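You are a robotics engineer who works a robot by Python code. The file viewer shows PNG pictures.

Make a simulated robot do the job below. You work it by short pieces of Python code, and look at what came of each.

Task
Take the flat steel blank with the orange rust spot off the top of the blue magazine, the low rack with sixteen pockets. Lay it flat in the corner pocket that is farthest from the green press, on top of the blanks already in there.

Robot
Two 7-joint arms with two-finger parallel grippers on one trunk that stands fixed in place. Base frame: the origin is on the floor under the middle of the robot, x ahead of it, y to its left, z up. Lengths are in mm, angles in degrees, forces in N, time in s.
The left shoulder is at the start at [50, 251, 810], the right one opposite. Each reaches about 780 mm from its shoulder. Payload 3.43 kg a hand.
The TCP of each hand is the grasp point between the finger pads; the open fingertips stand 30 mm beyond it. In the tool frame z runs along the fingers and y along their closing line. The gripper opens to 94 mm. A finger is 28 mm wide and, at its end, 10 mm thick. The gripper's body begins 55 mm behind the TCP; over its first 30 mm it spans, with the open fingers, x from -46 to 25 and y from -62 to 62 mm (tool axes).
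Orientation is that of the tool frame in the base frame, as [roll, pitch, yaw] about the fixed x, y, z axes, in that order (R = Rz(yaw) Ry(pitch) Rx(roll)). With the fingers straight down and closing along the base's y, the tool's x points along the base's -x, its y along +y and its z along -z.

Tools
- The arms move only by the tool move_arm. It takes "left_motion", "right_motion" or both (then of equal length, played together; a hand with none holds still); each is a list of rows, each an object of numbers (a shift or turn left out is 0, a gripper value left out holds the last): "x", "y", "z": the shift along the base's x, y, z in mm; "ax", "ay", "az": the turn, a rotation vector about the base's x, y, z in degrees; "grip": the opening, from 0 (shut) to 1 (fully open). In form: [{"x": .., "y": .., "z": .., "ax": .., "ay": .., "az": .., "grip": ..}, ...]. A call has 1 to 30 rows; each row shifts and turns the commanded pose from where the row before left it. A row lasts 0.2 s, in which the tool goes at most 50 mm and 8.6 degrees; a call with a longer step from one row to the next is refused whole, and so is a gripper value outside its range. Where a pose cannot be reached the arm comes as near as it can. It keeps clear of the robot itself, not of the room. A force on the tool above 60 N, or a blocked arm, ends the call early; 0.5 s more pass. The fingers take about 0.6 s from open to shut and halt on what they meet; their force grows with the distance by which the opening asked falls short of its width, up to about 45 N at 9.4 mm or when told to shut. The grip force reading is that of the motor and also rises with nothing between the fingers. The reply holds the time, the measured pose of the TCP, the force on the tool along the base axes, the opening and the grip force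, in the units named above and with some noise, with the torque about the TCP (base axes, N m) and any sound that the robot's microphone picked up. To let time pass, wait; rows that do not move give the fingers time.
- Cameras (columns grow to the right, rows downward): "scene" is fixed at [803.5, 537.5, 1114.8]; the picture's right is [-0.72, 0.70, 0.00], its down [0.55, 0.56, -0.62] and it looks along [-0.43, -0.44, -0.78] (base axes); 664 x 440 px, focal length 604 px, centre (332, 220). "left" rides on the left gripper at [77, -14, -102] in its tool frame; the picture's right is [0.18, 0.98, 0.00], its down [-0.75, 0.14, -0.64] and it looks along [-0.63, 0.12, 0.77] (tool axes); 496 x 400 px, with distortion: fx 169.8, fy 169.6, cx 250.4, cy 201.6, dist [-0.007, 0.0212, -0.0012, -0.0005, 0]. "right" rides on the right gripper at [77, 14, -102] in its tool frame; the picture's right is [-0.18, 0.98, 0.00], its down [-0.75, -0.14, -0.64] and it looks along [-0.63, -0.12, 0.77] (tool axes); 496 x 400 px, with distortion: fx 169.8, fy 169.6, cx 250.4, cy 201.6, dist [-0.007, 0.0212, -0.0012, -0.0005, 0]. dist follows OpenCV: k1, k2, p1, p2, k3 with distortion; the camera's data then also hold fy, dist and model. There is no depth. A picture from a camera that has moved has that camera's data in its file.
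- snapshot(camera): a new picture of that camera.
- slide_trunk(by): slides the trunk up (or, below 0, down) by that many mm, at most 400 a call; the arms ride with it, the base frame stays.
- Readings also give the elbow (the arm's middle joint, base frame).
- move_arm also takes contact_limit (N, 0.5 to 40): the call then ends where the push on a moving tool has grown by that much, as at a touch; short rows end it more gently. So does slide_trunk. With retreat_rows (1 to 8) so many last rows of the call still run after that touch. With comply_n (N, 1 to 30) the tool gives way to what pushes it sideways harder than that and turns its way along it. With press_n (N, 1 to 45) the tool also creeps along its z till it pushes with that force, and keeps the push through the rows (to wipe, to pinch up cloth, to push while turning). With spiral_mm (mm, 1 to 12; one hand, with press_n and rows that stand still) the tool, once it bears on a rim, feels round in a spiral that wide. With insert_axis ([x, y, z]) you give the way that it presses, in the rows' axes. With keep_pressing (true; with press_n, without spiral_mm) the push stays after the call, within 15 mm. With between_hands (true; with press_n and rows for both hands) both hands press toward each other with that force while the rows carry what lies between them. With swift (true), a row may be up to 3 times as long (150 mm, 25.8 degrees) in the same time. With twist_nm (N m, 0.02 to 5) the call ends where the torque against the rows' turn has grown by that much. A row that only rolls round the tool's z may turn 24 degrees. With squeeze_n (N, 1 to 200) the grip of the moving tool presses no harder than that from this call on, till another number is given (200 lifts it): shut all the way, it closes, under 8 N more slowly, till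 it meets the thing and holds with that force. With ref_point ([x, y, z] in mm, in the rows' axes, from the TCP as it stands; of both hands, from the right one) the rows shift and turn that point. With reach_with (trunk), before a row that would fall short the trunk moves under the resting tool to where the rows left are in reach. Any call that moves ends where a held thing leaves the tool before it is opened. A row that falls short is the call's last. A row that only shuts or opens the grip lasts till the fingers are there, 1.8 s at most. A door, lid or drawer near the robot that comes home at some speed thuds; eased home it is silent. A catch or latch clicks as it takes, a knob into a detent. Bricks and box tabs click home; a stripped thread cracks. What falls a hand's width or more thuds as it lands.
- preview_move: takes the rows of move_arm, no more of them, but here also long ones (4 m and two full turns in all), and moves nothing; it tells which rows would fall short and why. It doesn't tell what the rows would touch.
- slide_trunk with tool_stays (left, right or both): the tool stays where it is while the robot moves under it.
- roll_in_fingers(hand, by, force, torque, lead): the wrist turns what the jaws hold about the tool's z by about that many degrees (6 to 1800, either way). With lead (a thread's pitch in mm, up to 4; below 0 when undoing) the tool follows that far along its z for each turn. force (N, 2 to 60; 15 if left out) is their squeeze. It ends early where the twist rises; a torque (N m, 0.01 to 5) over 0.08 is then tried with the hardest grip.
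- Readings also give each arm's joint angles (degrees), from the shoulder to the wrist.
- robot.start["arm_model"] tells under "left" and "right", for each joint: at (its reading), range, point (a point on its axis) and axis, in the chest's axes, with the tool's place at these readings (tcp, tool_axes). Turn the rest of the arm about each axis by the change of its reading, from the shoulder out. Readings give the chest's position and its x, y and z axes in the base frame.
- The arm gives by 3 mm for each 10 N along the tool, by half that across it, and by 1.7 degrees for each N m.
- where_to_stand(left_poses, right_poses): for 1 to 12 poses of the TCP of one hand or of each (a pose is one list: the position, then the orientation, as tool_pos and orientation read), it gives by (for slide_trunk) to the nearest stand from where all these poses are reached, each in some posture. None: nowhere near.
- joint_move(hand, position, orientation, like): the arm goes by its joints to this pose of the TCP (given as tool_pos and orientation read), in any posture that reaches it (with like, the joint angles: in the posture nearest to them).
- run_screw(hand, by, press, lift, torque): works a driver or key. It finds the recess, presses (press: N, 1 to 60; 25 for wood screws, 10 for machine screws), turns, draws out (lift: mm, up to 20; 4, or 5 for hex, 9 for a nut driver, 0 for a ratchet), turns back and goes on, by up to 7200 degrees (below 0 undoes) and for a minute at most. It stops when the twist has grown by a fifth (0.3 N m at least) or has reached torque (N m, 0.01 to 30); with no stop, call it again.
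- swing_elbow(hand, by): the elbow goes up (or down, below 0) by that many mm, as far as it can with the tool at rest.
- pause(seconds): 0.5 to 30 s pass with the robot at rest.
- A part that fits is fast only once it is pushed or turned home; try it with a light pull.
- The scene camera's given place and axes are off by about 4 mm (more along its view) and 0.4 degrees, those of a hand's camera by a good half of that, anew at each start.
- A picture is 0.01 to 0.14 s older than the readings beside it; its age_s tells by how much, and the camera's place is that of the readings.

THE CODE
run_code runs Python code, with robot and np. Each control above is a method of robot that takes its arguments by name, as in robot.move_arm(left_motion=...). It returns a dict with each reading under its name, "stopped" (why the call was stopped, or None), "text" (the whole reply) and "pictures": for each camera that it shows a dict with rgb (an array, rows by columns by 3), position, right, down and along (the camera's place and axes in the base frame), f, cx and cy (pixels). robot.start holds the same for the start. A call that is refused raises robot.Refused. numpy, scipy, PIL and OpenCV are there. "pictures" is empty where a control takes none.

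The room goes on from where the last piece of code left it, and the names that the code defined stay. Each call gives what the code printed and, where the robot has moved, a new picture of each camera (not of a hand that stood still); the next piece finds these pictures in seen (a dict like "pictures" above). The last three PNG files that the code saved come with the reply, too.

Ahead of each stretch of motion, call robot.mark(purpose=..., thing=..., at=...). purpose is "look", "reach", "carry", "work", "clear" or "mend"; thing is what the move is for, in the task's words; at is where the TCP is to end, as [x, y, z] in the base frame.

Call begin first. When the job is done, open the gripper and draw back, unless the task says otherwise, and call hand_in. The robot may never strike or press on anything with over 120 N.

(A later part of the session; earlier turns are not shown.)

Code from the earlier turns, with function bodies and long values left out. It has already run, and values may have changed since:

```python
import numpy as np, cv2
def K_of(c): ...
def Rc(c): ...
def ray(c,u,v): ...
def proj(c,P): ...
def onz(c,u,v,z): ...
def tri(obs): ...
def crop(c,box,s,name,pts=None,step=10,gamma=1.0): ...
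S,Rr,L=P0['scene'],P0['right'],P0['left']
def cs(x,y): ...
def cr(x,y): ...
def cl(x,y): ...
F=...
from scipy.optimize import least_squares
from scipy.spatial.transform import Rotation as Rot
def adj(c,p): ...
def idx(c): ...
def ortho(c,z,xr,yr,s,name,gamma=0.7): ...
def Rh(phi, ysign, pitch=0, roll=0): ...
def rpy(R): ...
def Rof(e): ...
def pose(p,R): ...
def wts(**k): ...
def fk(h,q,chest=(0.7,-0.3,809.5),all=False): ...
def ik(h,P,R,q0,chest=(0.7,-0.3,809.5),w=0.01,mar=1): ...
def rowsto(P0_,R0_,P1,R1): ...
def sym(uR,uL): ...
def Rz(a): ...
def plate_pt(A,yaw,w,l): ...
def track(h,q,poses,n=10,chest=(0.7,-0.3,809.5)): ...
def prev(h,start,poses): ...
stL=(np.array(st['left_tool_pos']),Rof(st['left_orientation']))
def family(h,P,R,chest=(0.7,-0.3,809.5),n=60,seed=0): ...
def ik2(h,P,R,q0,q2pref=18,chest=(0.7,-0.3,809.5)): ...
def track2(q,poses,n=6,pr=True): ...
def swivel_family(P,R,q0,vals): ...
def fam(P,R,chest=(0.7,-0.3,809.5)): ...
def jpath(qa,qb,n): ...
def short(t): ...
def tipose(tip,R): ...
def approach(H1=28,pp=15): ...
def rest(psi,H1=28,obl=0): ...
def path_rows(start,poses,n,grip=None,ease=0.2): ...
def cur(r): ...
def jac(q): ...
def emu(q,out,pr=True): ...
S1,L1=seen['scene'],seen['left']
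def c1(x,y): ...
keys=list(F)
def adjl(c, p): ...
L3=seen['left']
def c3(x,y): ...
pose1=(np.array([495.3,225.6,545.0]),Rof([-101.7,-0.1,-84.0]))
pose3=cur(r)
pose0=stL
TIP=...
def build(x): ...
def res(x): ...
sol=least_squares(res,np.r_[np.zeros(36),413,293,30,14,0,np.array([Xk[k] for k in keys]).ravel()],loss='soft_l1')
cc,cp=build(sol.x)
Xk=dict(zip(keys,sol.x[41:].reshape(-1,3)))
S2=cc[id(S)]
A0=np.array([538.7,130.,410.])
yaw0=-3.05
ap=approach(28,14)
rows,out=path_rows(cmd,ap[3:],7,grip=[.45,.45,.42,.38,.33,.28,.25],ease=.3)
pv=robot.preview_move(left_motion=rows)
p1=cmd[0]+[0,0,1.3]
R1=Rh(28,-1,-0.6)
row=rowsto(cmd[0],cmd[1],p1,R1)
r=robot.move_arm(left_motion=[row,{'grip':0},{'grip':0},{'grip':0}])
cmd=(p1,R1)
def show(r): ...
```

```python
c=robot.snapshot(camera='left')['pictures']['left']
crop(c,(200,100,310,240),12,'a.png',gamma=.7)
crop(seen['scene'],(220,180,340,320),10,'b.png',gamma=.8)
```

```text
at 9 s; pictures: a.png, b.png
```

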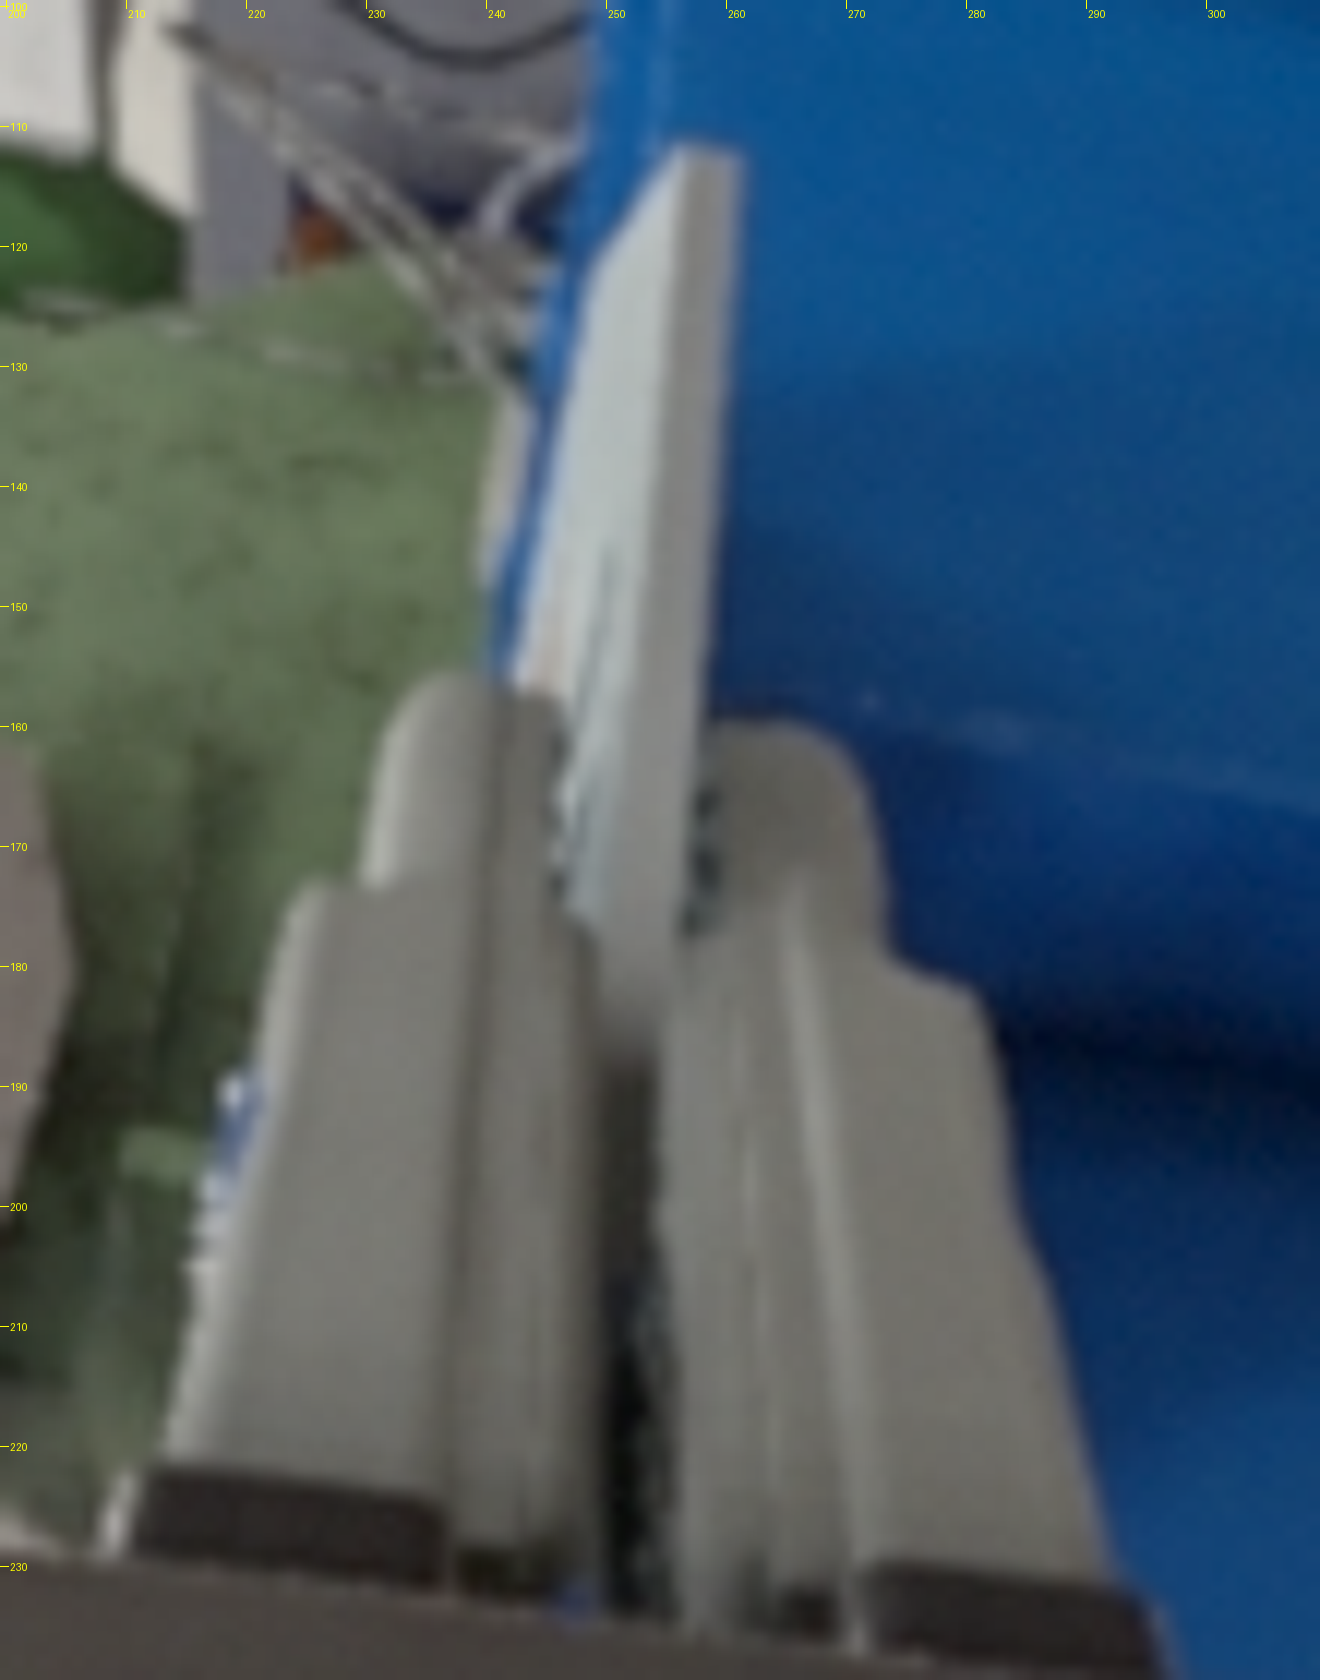

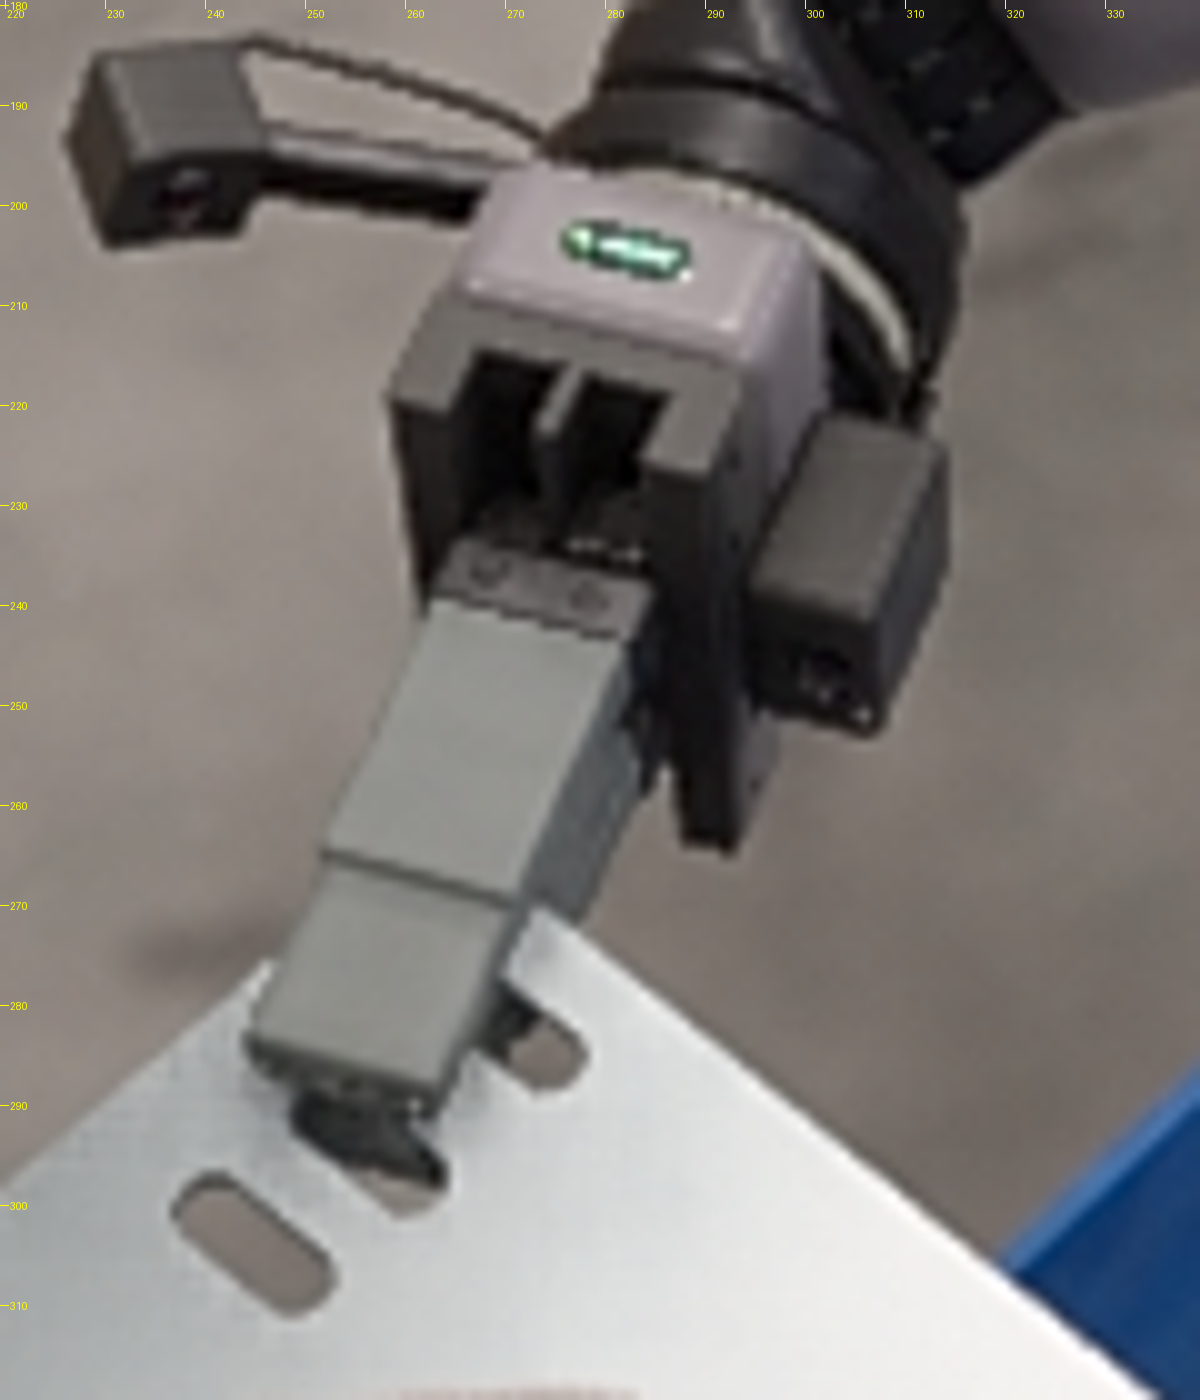

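```python
robot.mark(purpose='carry',thing='flat steel blank with the orange rust spot',at=[316,447,411])
rows,out=path_rows(cmd,[(cmd[0]+[0,0,8],Rh(28,-1,-2)),(cmd[0]+[-2,1,30],Rh(27.5,-1,-3))],7,grip=0,ease=.3)
pv=robot.preview_move(left_motion=rows);print(pv['text'])
r=robot.move_arm(left_motion=rows);cmd=out[-1];show(r);print(cmd[0],rpy(cmd[1]))
c=robot.snapshot(camera='left')['pictures']['left']
crop(c,(200,80,320,240),10,'a.png',gamma=.7)
```

```text
max step 5.5 0.8
every row is in reach
stopped None
t 10.9
left_tool_pos [550.8, 144.2, 439.8]
left_orientation [-87.6, -0.3, -62.7]
left_contact_force [0.2, -0.5, -9.4]
left_moment [-0.79, 0.52, -0.02]
left_opening 9.0
left_grip_force 45.5
left_joint angles [38.2, 5.4, -83.4, 54.3, 129.8, 86.5, 27.9]
left_elbow [238.2, 259.3, 575.5]
chest position [-0.3, -0.4, 810.1]
["left joints allow a turn about the tool's z of: [210.0, -110.0]"]
[550.8 144.8 441.3] [-87.    0.  -62.5]
at 11 s; pictures: scene, left, a.png
```

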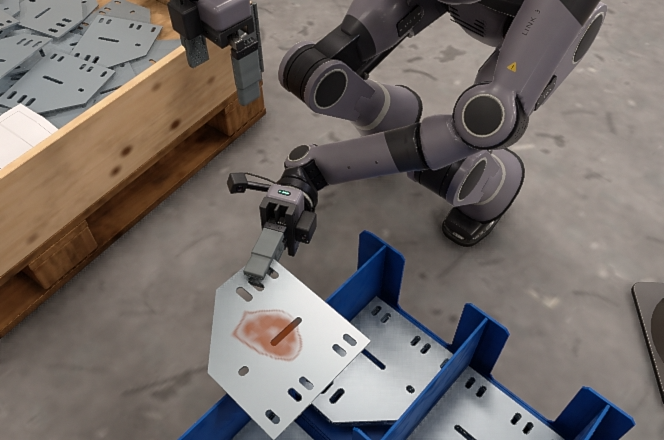

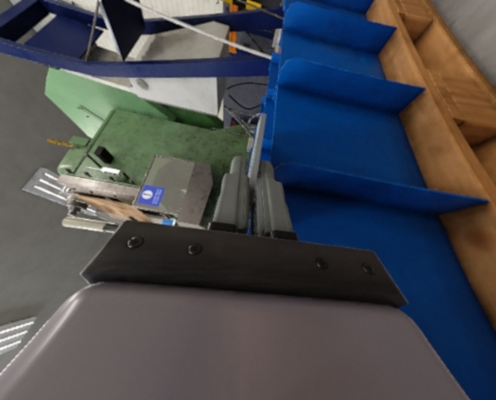

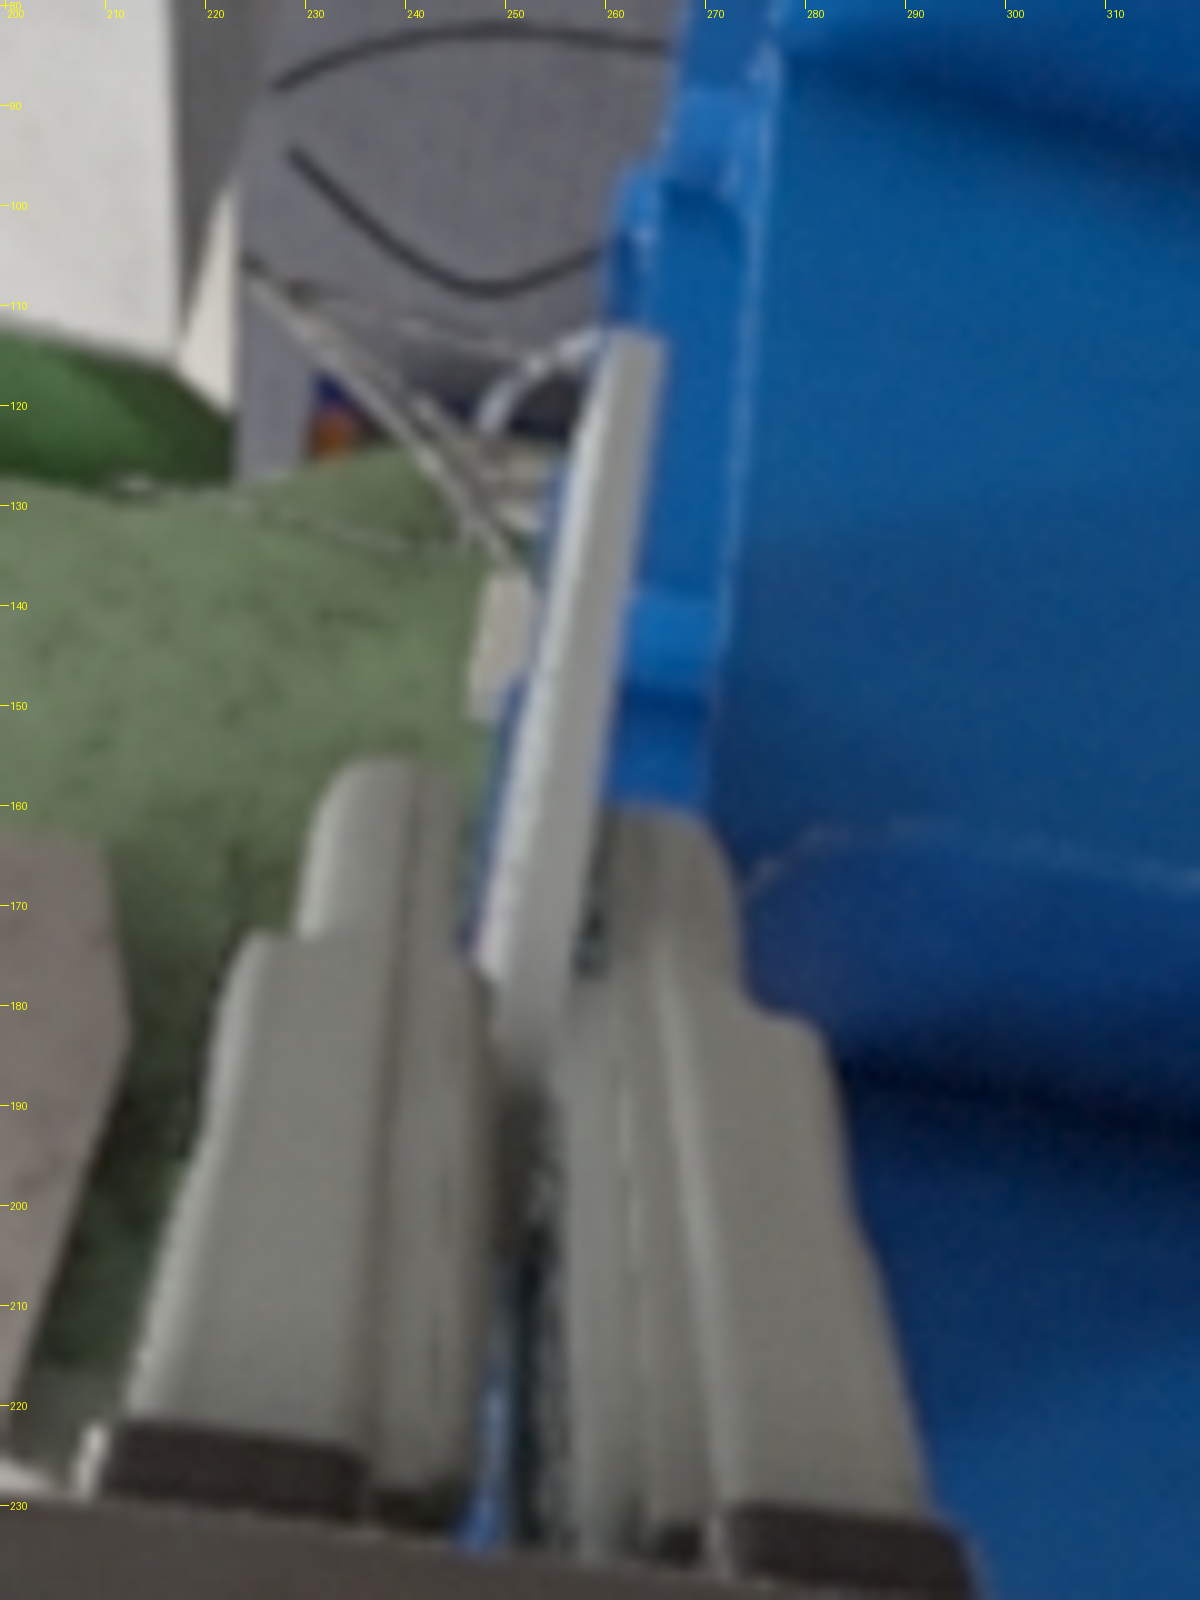

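```python
rp=robot.pause(seconds=0.6);show(rp)
from scipy.ndimage import map_coordinates
def snapS(n=3):
    cs_=[robot.snapshot(camera='scene')['pictures']['scene'] for i in range(n)]
    c=dict(S2); c['rgb']=np.mean([x['rgb'] for x in cs_],0).round().astype(np.uint8); return c
def edge_pts(c,P,Q,outw,n=24,rng=3.0,ch=0,sign=-1,m=0.08):
    # points where channel ch drops (sign -1) going outward; returns (pixel, strength)
    g=c['rgb'][...,ch].astype(float); res=[]
    for t in np.linspace(m,1-m,n):
        X=P+(Q-P)*t; u=proj(c,X)[0]; d=proj(c,X+(Q-P)*.01)[0]-u; d/=np.linalg.norm(d); nn=np.array([-d[1],d[0]])
        if nn@(proj(c,X+outw)[0]-u)<0: nn=-nn
        if not(4<u[0]<g.shape[1]-5 and 4<u[1]<g.shape[0]-5): continue
        s=np.arange(-rng-1,rng+1.01,.1)
        pr=np.mean([map_coordinates(g,[(u[1]+s*nn[1]+k*d[1]),(u[0]+s*nn[0]+k*d[0])],order=1) for k in (-1,-.5,0,.5,1)],0)
        gr=sign*(pr[10:]-pr[:-10]); i=gr.argmax()
        if i<2 or i>len(gr)-3: continue
        w=np.clip(gr-0.6*gr[i],0,None)*(np.abs(np.arange(len(gr))-i)<12); so=(w*s[5:-5]).sum()/max(w.sum(),1e-9)
        res.append((u+so*nn,gr[i]))
    return res
def fitline(pts):
    pts=np.array(pts)
    for it in range(3):
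        m=pts.mean(0); d=np.linalg.svd(pts-m)[2][0]; e=(pts-m)@np.array([-d[1],d[0]]); pts=pts[np.abs(e)<max(2*e.std(),.2)]
    return m,d,e.std()
def isect(l1,l2):
    t=np.linalg.solve(np.array([l1[1],-l2[1]]).T,l2[0]-l1[0]); return l1[0]+t[0]*l1[1]
S0=dict(S2);S0['rgb']=S['rgb']
co=[Xk[k] for k in 'ABCDE'];cen=np.mean(co,0);lines=[]
for i in range(5):
    Pq,Q=co[i],co[(i+1)%5]; e=edge_pts(S0,Pq,Q,((Pq+Q)/2-cen)*.02)
    lines.append(fitline([onz(S0,*u,411.3)[:2] for u,g in e if g>15])); print('ABCDE'[i],lines[-1],np.degrees(np.arctan(lines[-1][1][1]/lines[-1][1][0])))
cor=[isect(lines[i-1],lines[i]) for i in range(5)]
yw=np.degrees(np.arctan2(*(cor[1]-cor[0])[::-1]))-90
MODEL=np.array([Rz(-yw)@np.r_[c_-cor[0],0] for c_ in cor]);print(cor,yw);print(MODEL)
Sn=snapS(); crop(Sn,(190,240,400,440),8,'a.png')
```

```text
stopped None
t 11.5
left_tool_pos [550.9, 143.7, 439.8]
left_orientation [-87.2, 0.0, -62.6]
left_contact_force [0.3, 0.0, -8.5]
left_moment [-0.82, 0.55, 0.03]
left_opening 9.0
left_grip_force 45.3
left_joint angles [38.2, 5.2, -83.6, 53.9, 129.6, 86.6, 27.9]
left_elbow [235.4, 259.1, 577.2]
chest position [-0.3, -0.4, 810.1]
[]
A (array([534. , 220.3]), array([-0.1,  1. ]), np.float64(0.07613478769305383)) -86.65930260234002
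B (array([609.5, 328.9]), array([1. , 0.1]), np.float64(0.22024354129583212)) 3.1794276616099495
C (array([697.8, 269.5]), array([-0.1,  1. ]), np.float64(0.15249242886126224)) -86.9769044890745
D (array([662.7, 175.7]), array([-0.7, -0.7]), np.float64(0.22450996587327574)) 47.47756376428076
E (array([581.4, 131.6]), array([-1., -0.]), np.float64(0.07384856745396313)) 2.7820685272727865
[array([539.3, 129.5]), array([527.9, 324.4]), array([694.5, 333.6]), array([700.6, 217.1]), array([624.1, 133.7])] 3.340697397659966
[[  0.    0.    0. ]
 [ -0.  195.1   0. ]
 [166.8 194.7   0. ]
 [166.2  78.    0. ]
 [ 84.9  -0.8   0. ]]
at 11 s; pictures: scene, a.png
```

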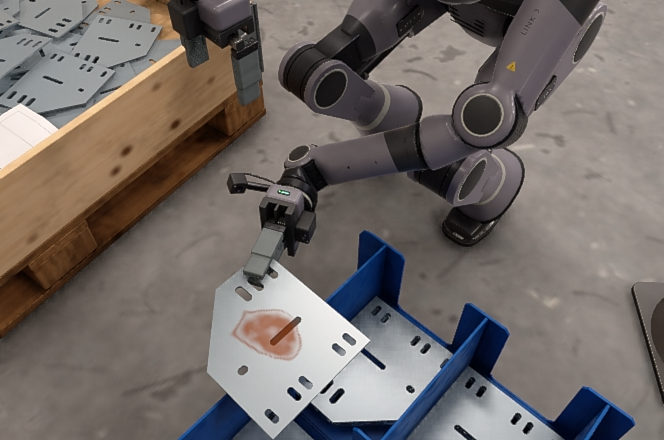

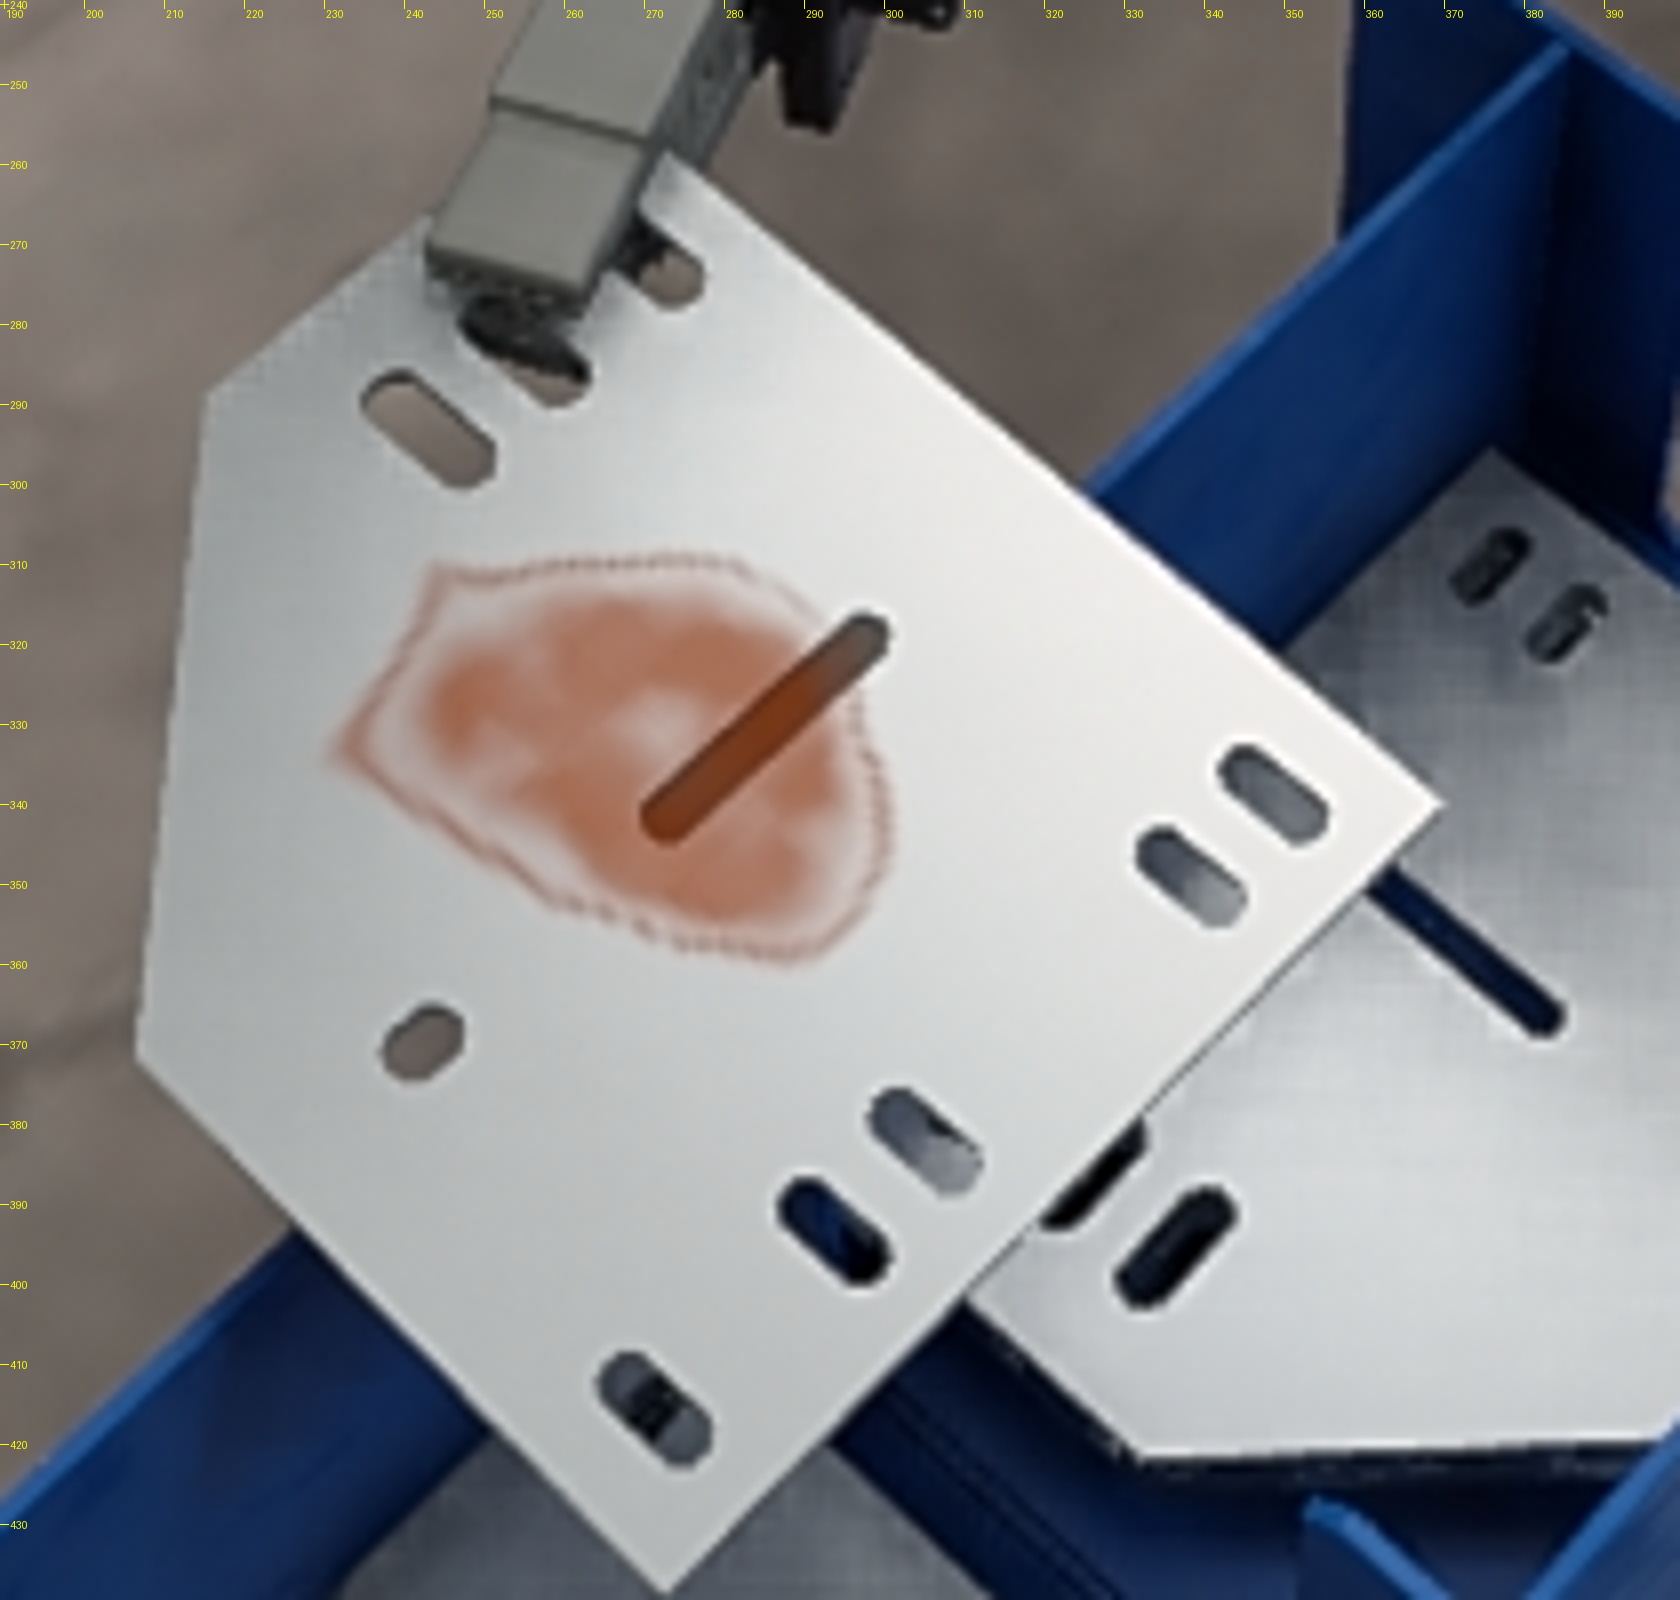

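```python
MODEL=np.array([[0,0,0],[0,195.,0],[166.5,195,0],[166.5,78.3,0],[85.3,0,0]])
def fit_blank(c,T0,prior=None,edges=range(5),rngs=(5,2.5,1.5),pr=True,name=None):
    p,R=T0; allp=[]
    for rng in rngs:
        W=p+MODEL@R.T; cen=W.mean(0); obs=[]
        for i in edges:
            Pq,Q=W[i],W[(i+1)%5]
            for u,g in edge_pts(c,Pq,Q,((Pq+Q)/2-cen)*.02,rng=rng):
                if g>14: obs.append((i,u))
        def f(x):
            R_=Rot.from_rotvec(np.radians(x[3:])).as_matrix()@R; p_=p+x[:3]; uv=proj(c,p_+MODEL@R_.T); o=[]
            for i,u in obs:
                d=uv[(i+1)%5]-uv[i]; d/=np.linalg.norm(d); o.append(((u-uv[i])@[-d[1],d[0]])/.25)
            return np.r_[o,prior(p_,R_)] if prior else np.array(o)
        s=least_squares(f,np.zeros(6),loss='cauchy'); R=Rot.from_rotvec(np.radians(s.x[3:])).as_matrix()@R; p=p+s.x[:3]
    W=p+MODEL@R.T
    if pr: print('n',len(obs),[sum(1 for o in obs if o[0]==i) for i in range(5)],'med res px',round(np.median(np.abs(s.fun))*.25,2),'rpy',np.round(rpy(R),2).tolist());print(W)
    if name:
        uv=proj(c,W); b=(int(max(uv[:,0].min()-30,0)),int(max(uv[:,1].min()-30,0)),int(min(uv[:,0].max()+30,664)),int(min(uv[:,1].max()+30,440)))
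        crop(c,b,6,name,pts=list(uv)+[u for _,u in obs[::3]])
    return p,R
hand=cur(rp)
T0=(np.array([537,129.5,441.]),Rz(-3.3))
Tb=fit_blank(Sn,T0,rngs=(7,3,1.5))
def pinch_prior(hand):
    def f(p,R): return [((p-hand[0])@R[:,2]-2.0)/.2]
    return f
Tb=fit_blank(Sn,Tb,prior=pinch_prior(hand))
Trel=(hand[1].T@(Tb[0]-hand[0]),hand[1].T@Tb[1]); print('COM',Tb[0]+Tb[1]@[77,105,0])
ortho(S0,407,(360,640),(180,520),5,'a.png')
```

```text
n 107 [23, 24, 24, 24, 12] med res px 0.13 rpy [-1.68, 2.12, 2.42]
[[537.8 130.6 441.9]
 [529.4 325.4 436.2]
 [695.6 332.4 430. ]
 [700.7 215.8 433.5]
 [623.  134.2 438.8]]
n 107 [23, 24, 24, 24, 12] med res px 0.13 rpy [-1.63, 1.96, 2.42]
[[538.  131.  442.4]
 [529.6 325.7 436.9]
 [695.8 332.7 431.2]
 [700.9 216.2 434.5]
 [623.2 134.6 439.5]]
COM [610.3 239.1 436.8]
at 11 s; pictures: a.png
```

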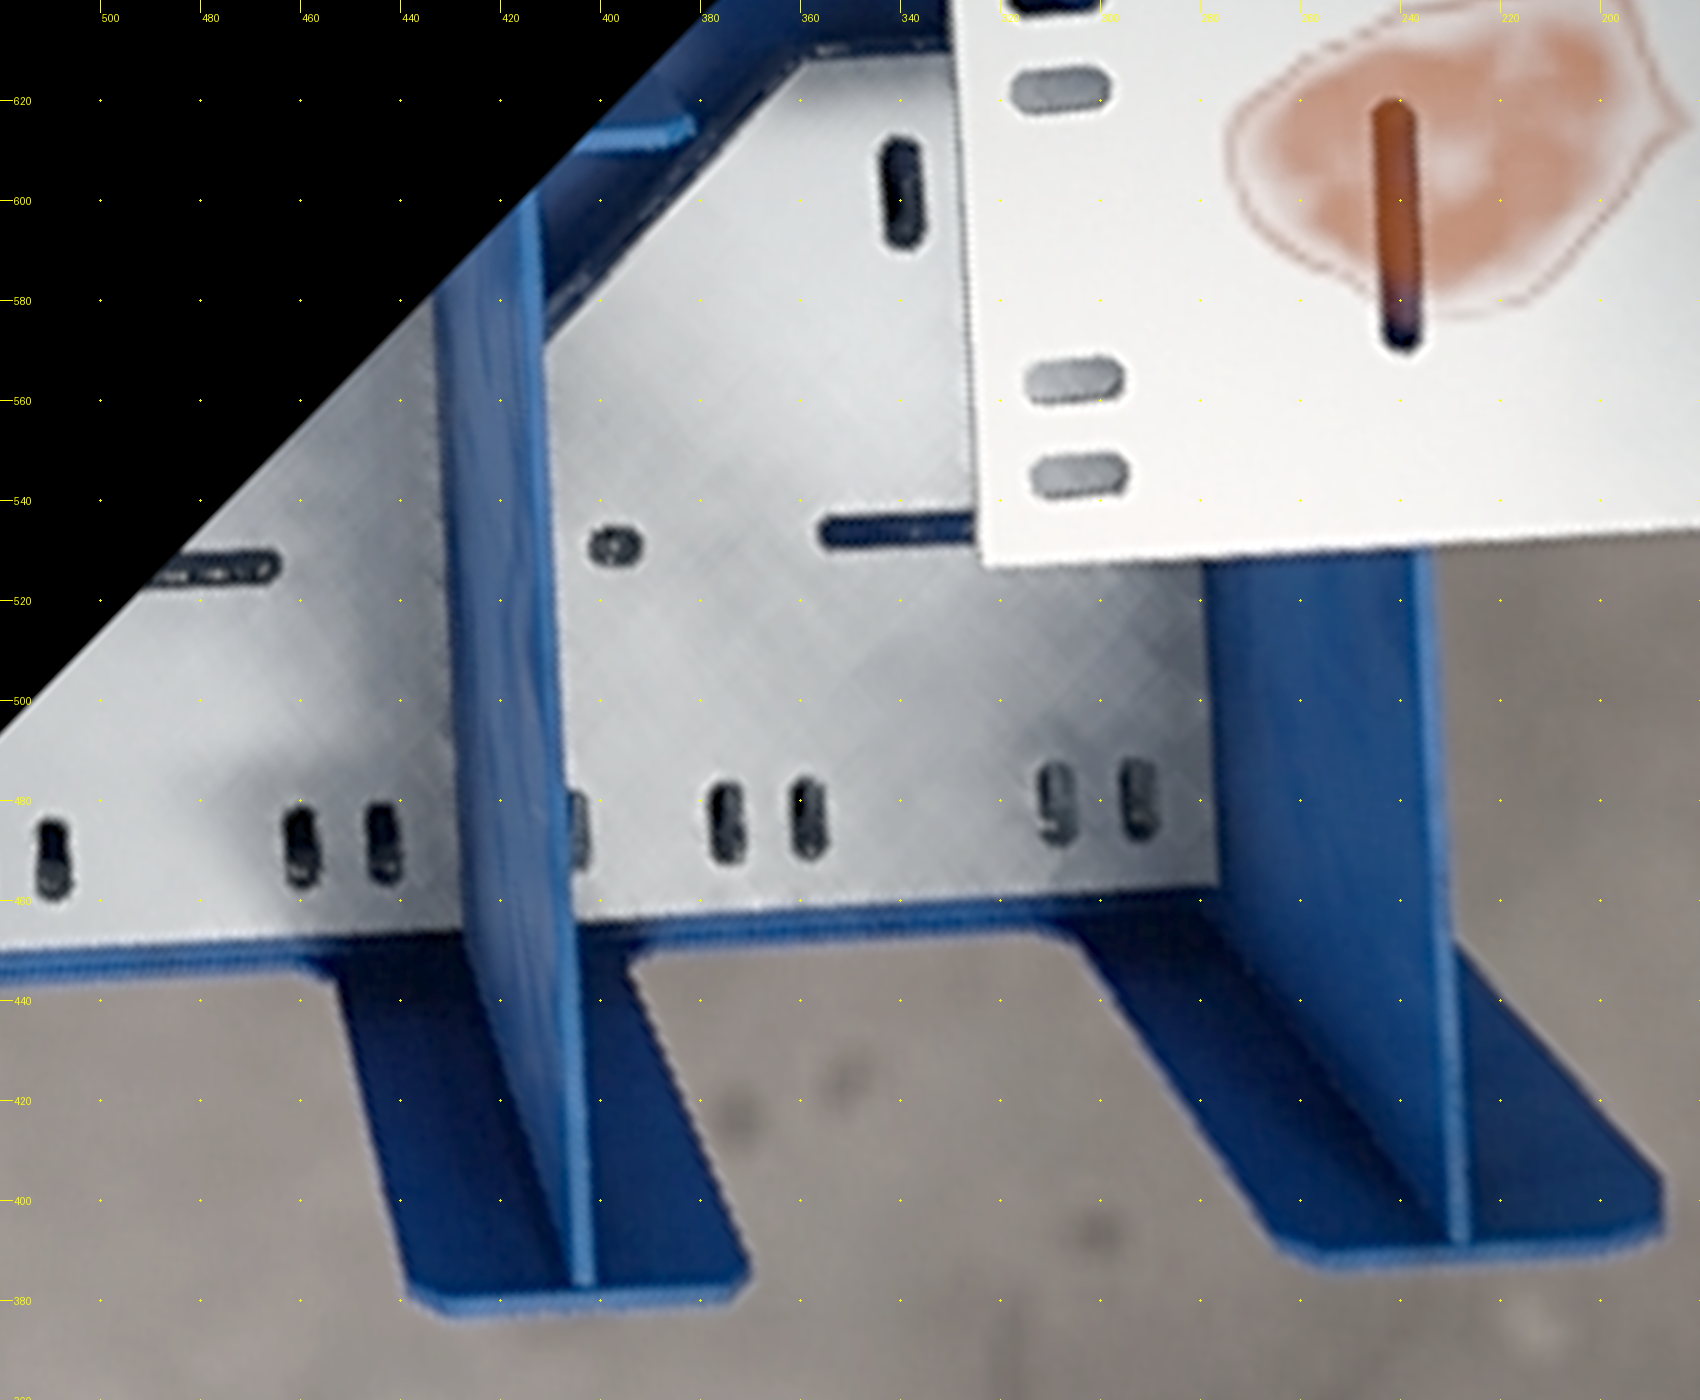

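```python
for uv in ((633,283),(663,284),(663,405),(652,330)): print('scene',uv,onz(S2,*uv,10))
for uv in ((459,36),(472,55),(495,3),(450,77),(413,128),(482,77),(368,120),(440,5)): print('left0',uv,onz(L,*uv,0))
crop(S0,(560,200,664,440),5,'a.png',gamma=.6)
crop(L,(350,0,496,200),6,'b.png',gamma=.7)
```

```text
scene (633, 283) [-148.1  498.1   10. ]
scene (663, 284) [-192.2  544.7   10. ]
scene (663, 405) [ 59.8 672.8  10. ]
scene (652, 330) [-72.1 581.8  10. ]
left0 (459, 36) [110.  913.8   0. ]
left0 (472, 55) [139.8 994.7   0. ]
left0 (495, 3) [ 55.3 936.9   0. ]
left0 (450, 77) [191.  985.9   0. ]
left0 (413, 128) [ 349.1 1004.6    0. ]
left0 (482, 77) [ 180.8 1083.8    0. ]
left0 (368, 120) [351.7 805.8   0. ]
left0 (440, 5) [ 68.4 802.7  -0. ]
at 11 s; pictures: a.png, b.png
```

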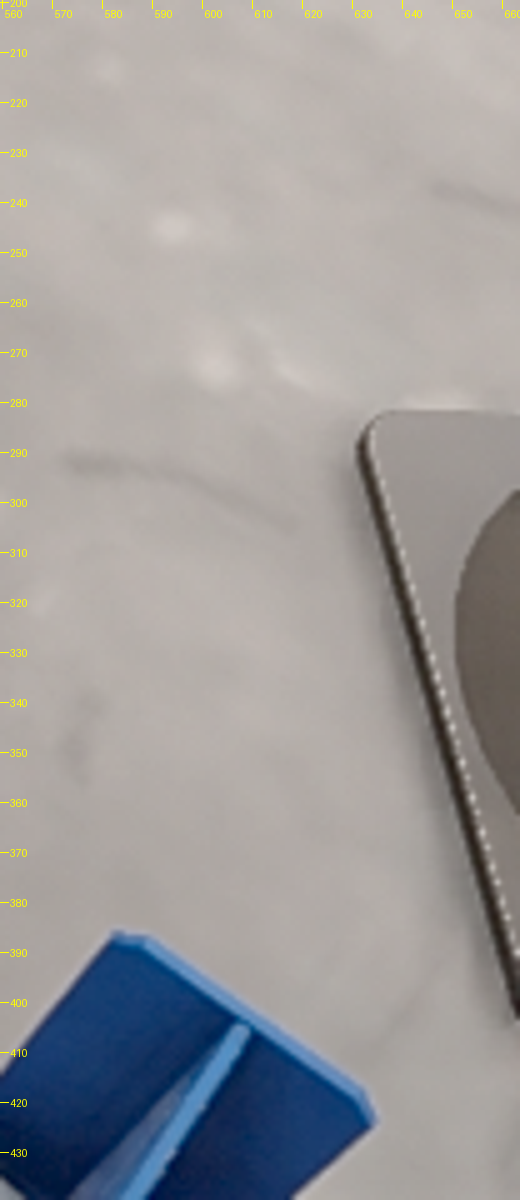

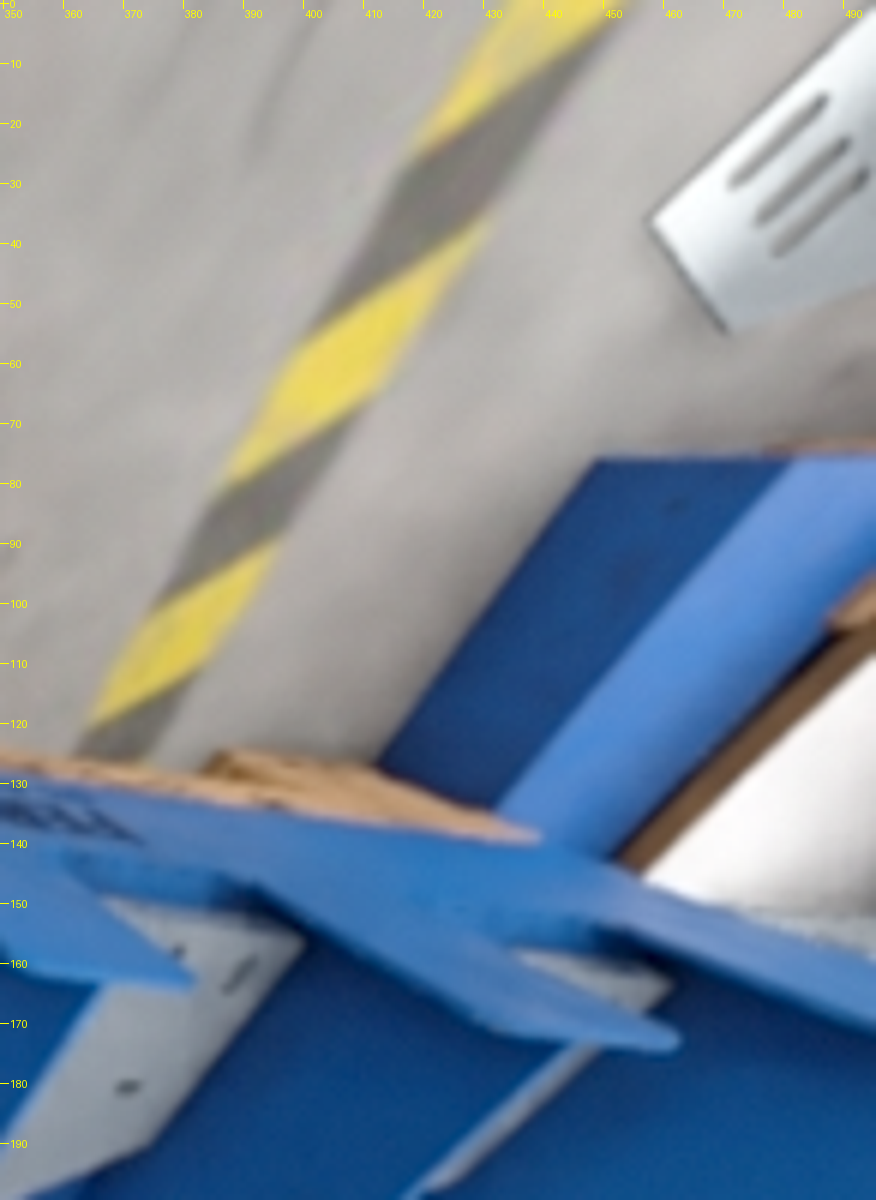

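```python
COMp=np.array([77,105,0.])
def hand_for(Tb,Trel):
    Rh_=Tb[1]@Trel[1].T; return (Tb[0]-Rh_@Trel[0],Rh_)
def Rlev(yaw): return Rz(yaw)@Trel[1].T
psi=-78
Tset=(np.array([415,405,411.2])-Rz(psi)@COMp,Rz(psi))
hs=hand_for(Tset,Trel); print(hs[0],rpy(hs[1]))
way=[(np.array([538,168,480.]),Rlev(-4)),(np.array([492,262,497.]),Rlev(-27)),(np.array([400,392,492.]),Rlev(-57)),(hs[0]+[10,-2,55],Rlev(psi+3)),(hs[0]+[0,0,14],hs[1])]
rows,out=path_rows(cmd,way,24,grip=0,ease=.25)
for p,R in out[::2]:
    W=p+R@Trel[0]+MODEL@(R@Trel[1]).T; body=[p+R@[x,55,z] for x in(-25,25) for z in (-55,-110)]
    print(p,'blank minz',W[:,2].min().round(),'body',np.min(body,0).round(),np.max(body,0).round())
pv=robot.preview_move(left_motion=rows);print(pv['text'])
t2=plate_pt(Tset[0]-[0,0,2],psi,74,52)
t1=hs[0]+30*hs[1][:,2]
nxt=[hs,tipose((t1+t2)/2,Rh(-20,-1)),tipose(t2,Rh(psi+90,-1)),tipose(t2+[10,-5,30],Rh(psi+88,-1)),(np.array([424,326,440.]),Rh(3,-1)),(np.array([424,326,310.]),Rh(3,-1,6)),(np.array([360,324,310.]),Rh(3,-1,6)),(np.array([340,345,400.]),Rh(-5,-1,15))]
print(short(prev('left',cmd,out[1::2]+nxt)['text']))
```

```text
[311.1 447.8 409.4] [ -84.7    0.6 -143. ]
max step 28.6 5.1
[549.2 147.5 447.4] blank minz 441.0 body [443.  77. 386.] [514. 147. 389.]
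[542.7 159.3 471.2] blank minz 470.0 body [436.  95. 407.] [506. 163. 412.]
[530.3 183.5 485.8] blank minz 487.0 body [423. 130. 419.] [490. 194. 426.]
[513.6 219.5 493.8] blank minz 495.0 body [407. 181. 427.] [469. 238. 434.]
[494.5 257.5 497. ] blank minz 499.0 body [390. 234. 432.] [445. 285. 437.]
[472.1 296.1 496.7] blank minz 497.0 body [365. 280. 432.] [427. 339. 437.]
[446.1 336.5 495.4] blank minz 496.0 body [339. 329. 431.] [406. 393. 436.]
[416.9 374.3 493.4] blank minz 495.0 body [313. 375. 428.] [384. 444. 434.]
[382.3 407.1 489.5] blank minz 491.0 body [284. 417. 424.] [358. 490. 430.]
[338.1 437.5 476.5] blank minz 478.0 body [248. 457. 411.] [322. 531. 417.]
[317.4 446.7 456.8] blank minz 459.0 body [233. 470. 392.] [306. 544. 397.]
[311.7 447.8 430.4] blank minz 432.0 body [229. 473. 365.] [302. 546. 371.]
every row is in reach
row 19 (row 19: the arm would meet the robot's body; short by 5.0 mm and 0.0 degrees; another posture of the arm reaches the last pose
at 11 s; pictures: scene
```

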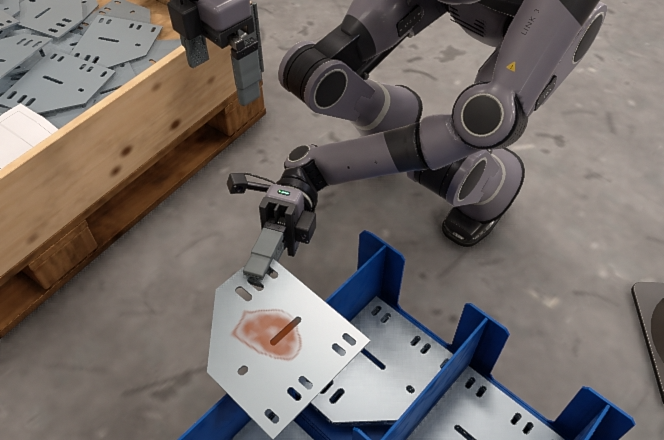

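```python
way=[(np.array([540,165,492.]),Rlev(-3)),(np.array([492,262,512.]),Rlev(-27)),(np.array([400,392,506.]),Rlev(-57)),(hs[0]+[10,-2,60],Rlev(psi+3)),(hs[0]+[0,0,14],hs[1])]
rows,out=path_rows(cmd,way,24,grip=0,ease=.25)
pv=robot.preview_move(left_motion=rows);print(pv['text'])
if 'every row' in pv['text']:
    robot.mark(purpose='carry',thing='flat steel blank with the orange rust spot',at=hs[0].round().tolist())
    r=robot.move_arm(left_motion=rows);cmd=out[-1];show(r);print(cmd[0],rpy(cmd[1]))
    hand=cur(r);Sn=snapS()
    Tb=fit_blank(Sn,(hand[0]+hand[1]@Trel[0],hand[1]@Trel[1]),prior=pinch_prior(hand),rngs=(7,3,1.5),name='a.png');print('COM',Tb[0]+Tb[1]@COMp)
```

```text
max step 30.4 5.3
every row is in reach
stopped None
t 17.4
left_tool_pos [309.6, 445.9, 422.8]
left_orientation [-85.3, 0.7, -142.9]
left_contact_force [-0.5, -0.8, -9.0]
left_moment [0.34, 0.85, 0.0]
left_opening 9.1
left_grip_force 45.3
left_joint angles [30.3, 60.5, -111.9, 46.4, 48.6, 98.8, 110.0]
left_elbow [124.2, 500.9, 669.4]
chest position [-0.4, 0.8, 814.7]
["left joints allow a turn about the tool's z of: [290.0, -60.0]"]
[311.1 447.8 423.4] [ -84.7    0.6 -143. ]
n 106 [23, 24, 24, 24, 11] med res px 0.07 rpy [-0.46, 0.05, -78.1]
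[[294.3 457.6 426.9]
 [485.1 497.8 425.4]
 [519.5 334.9 425.2]
 [405.3 310.8 426.2]
 [311.9 374.1 426.9]]
COM [412.9 403.9 426. ]
at 17 s; pictures: scene, left, a.png
```

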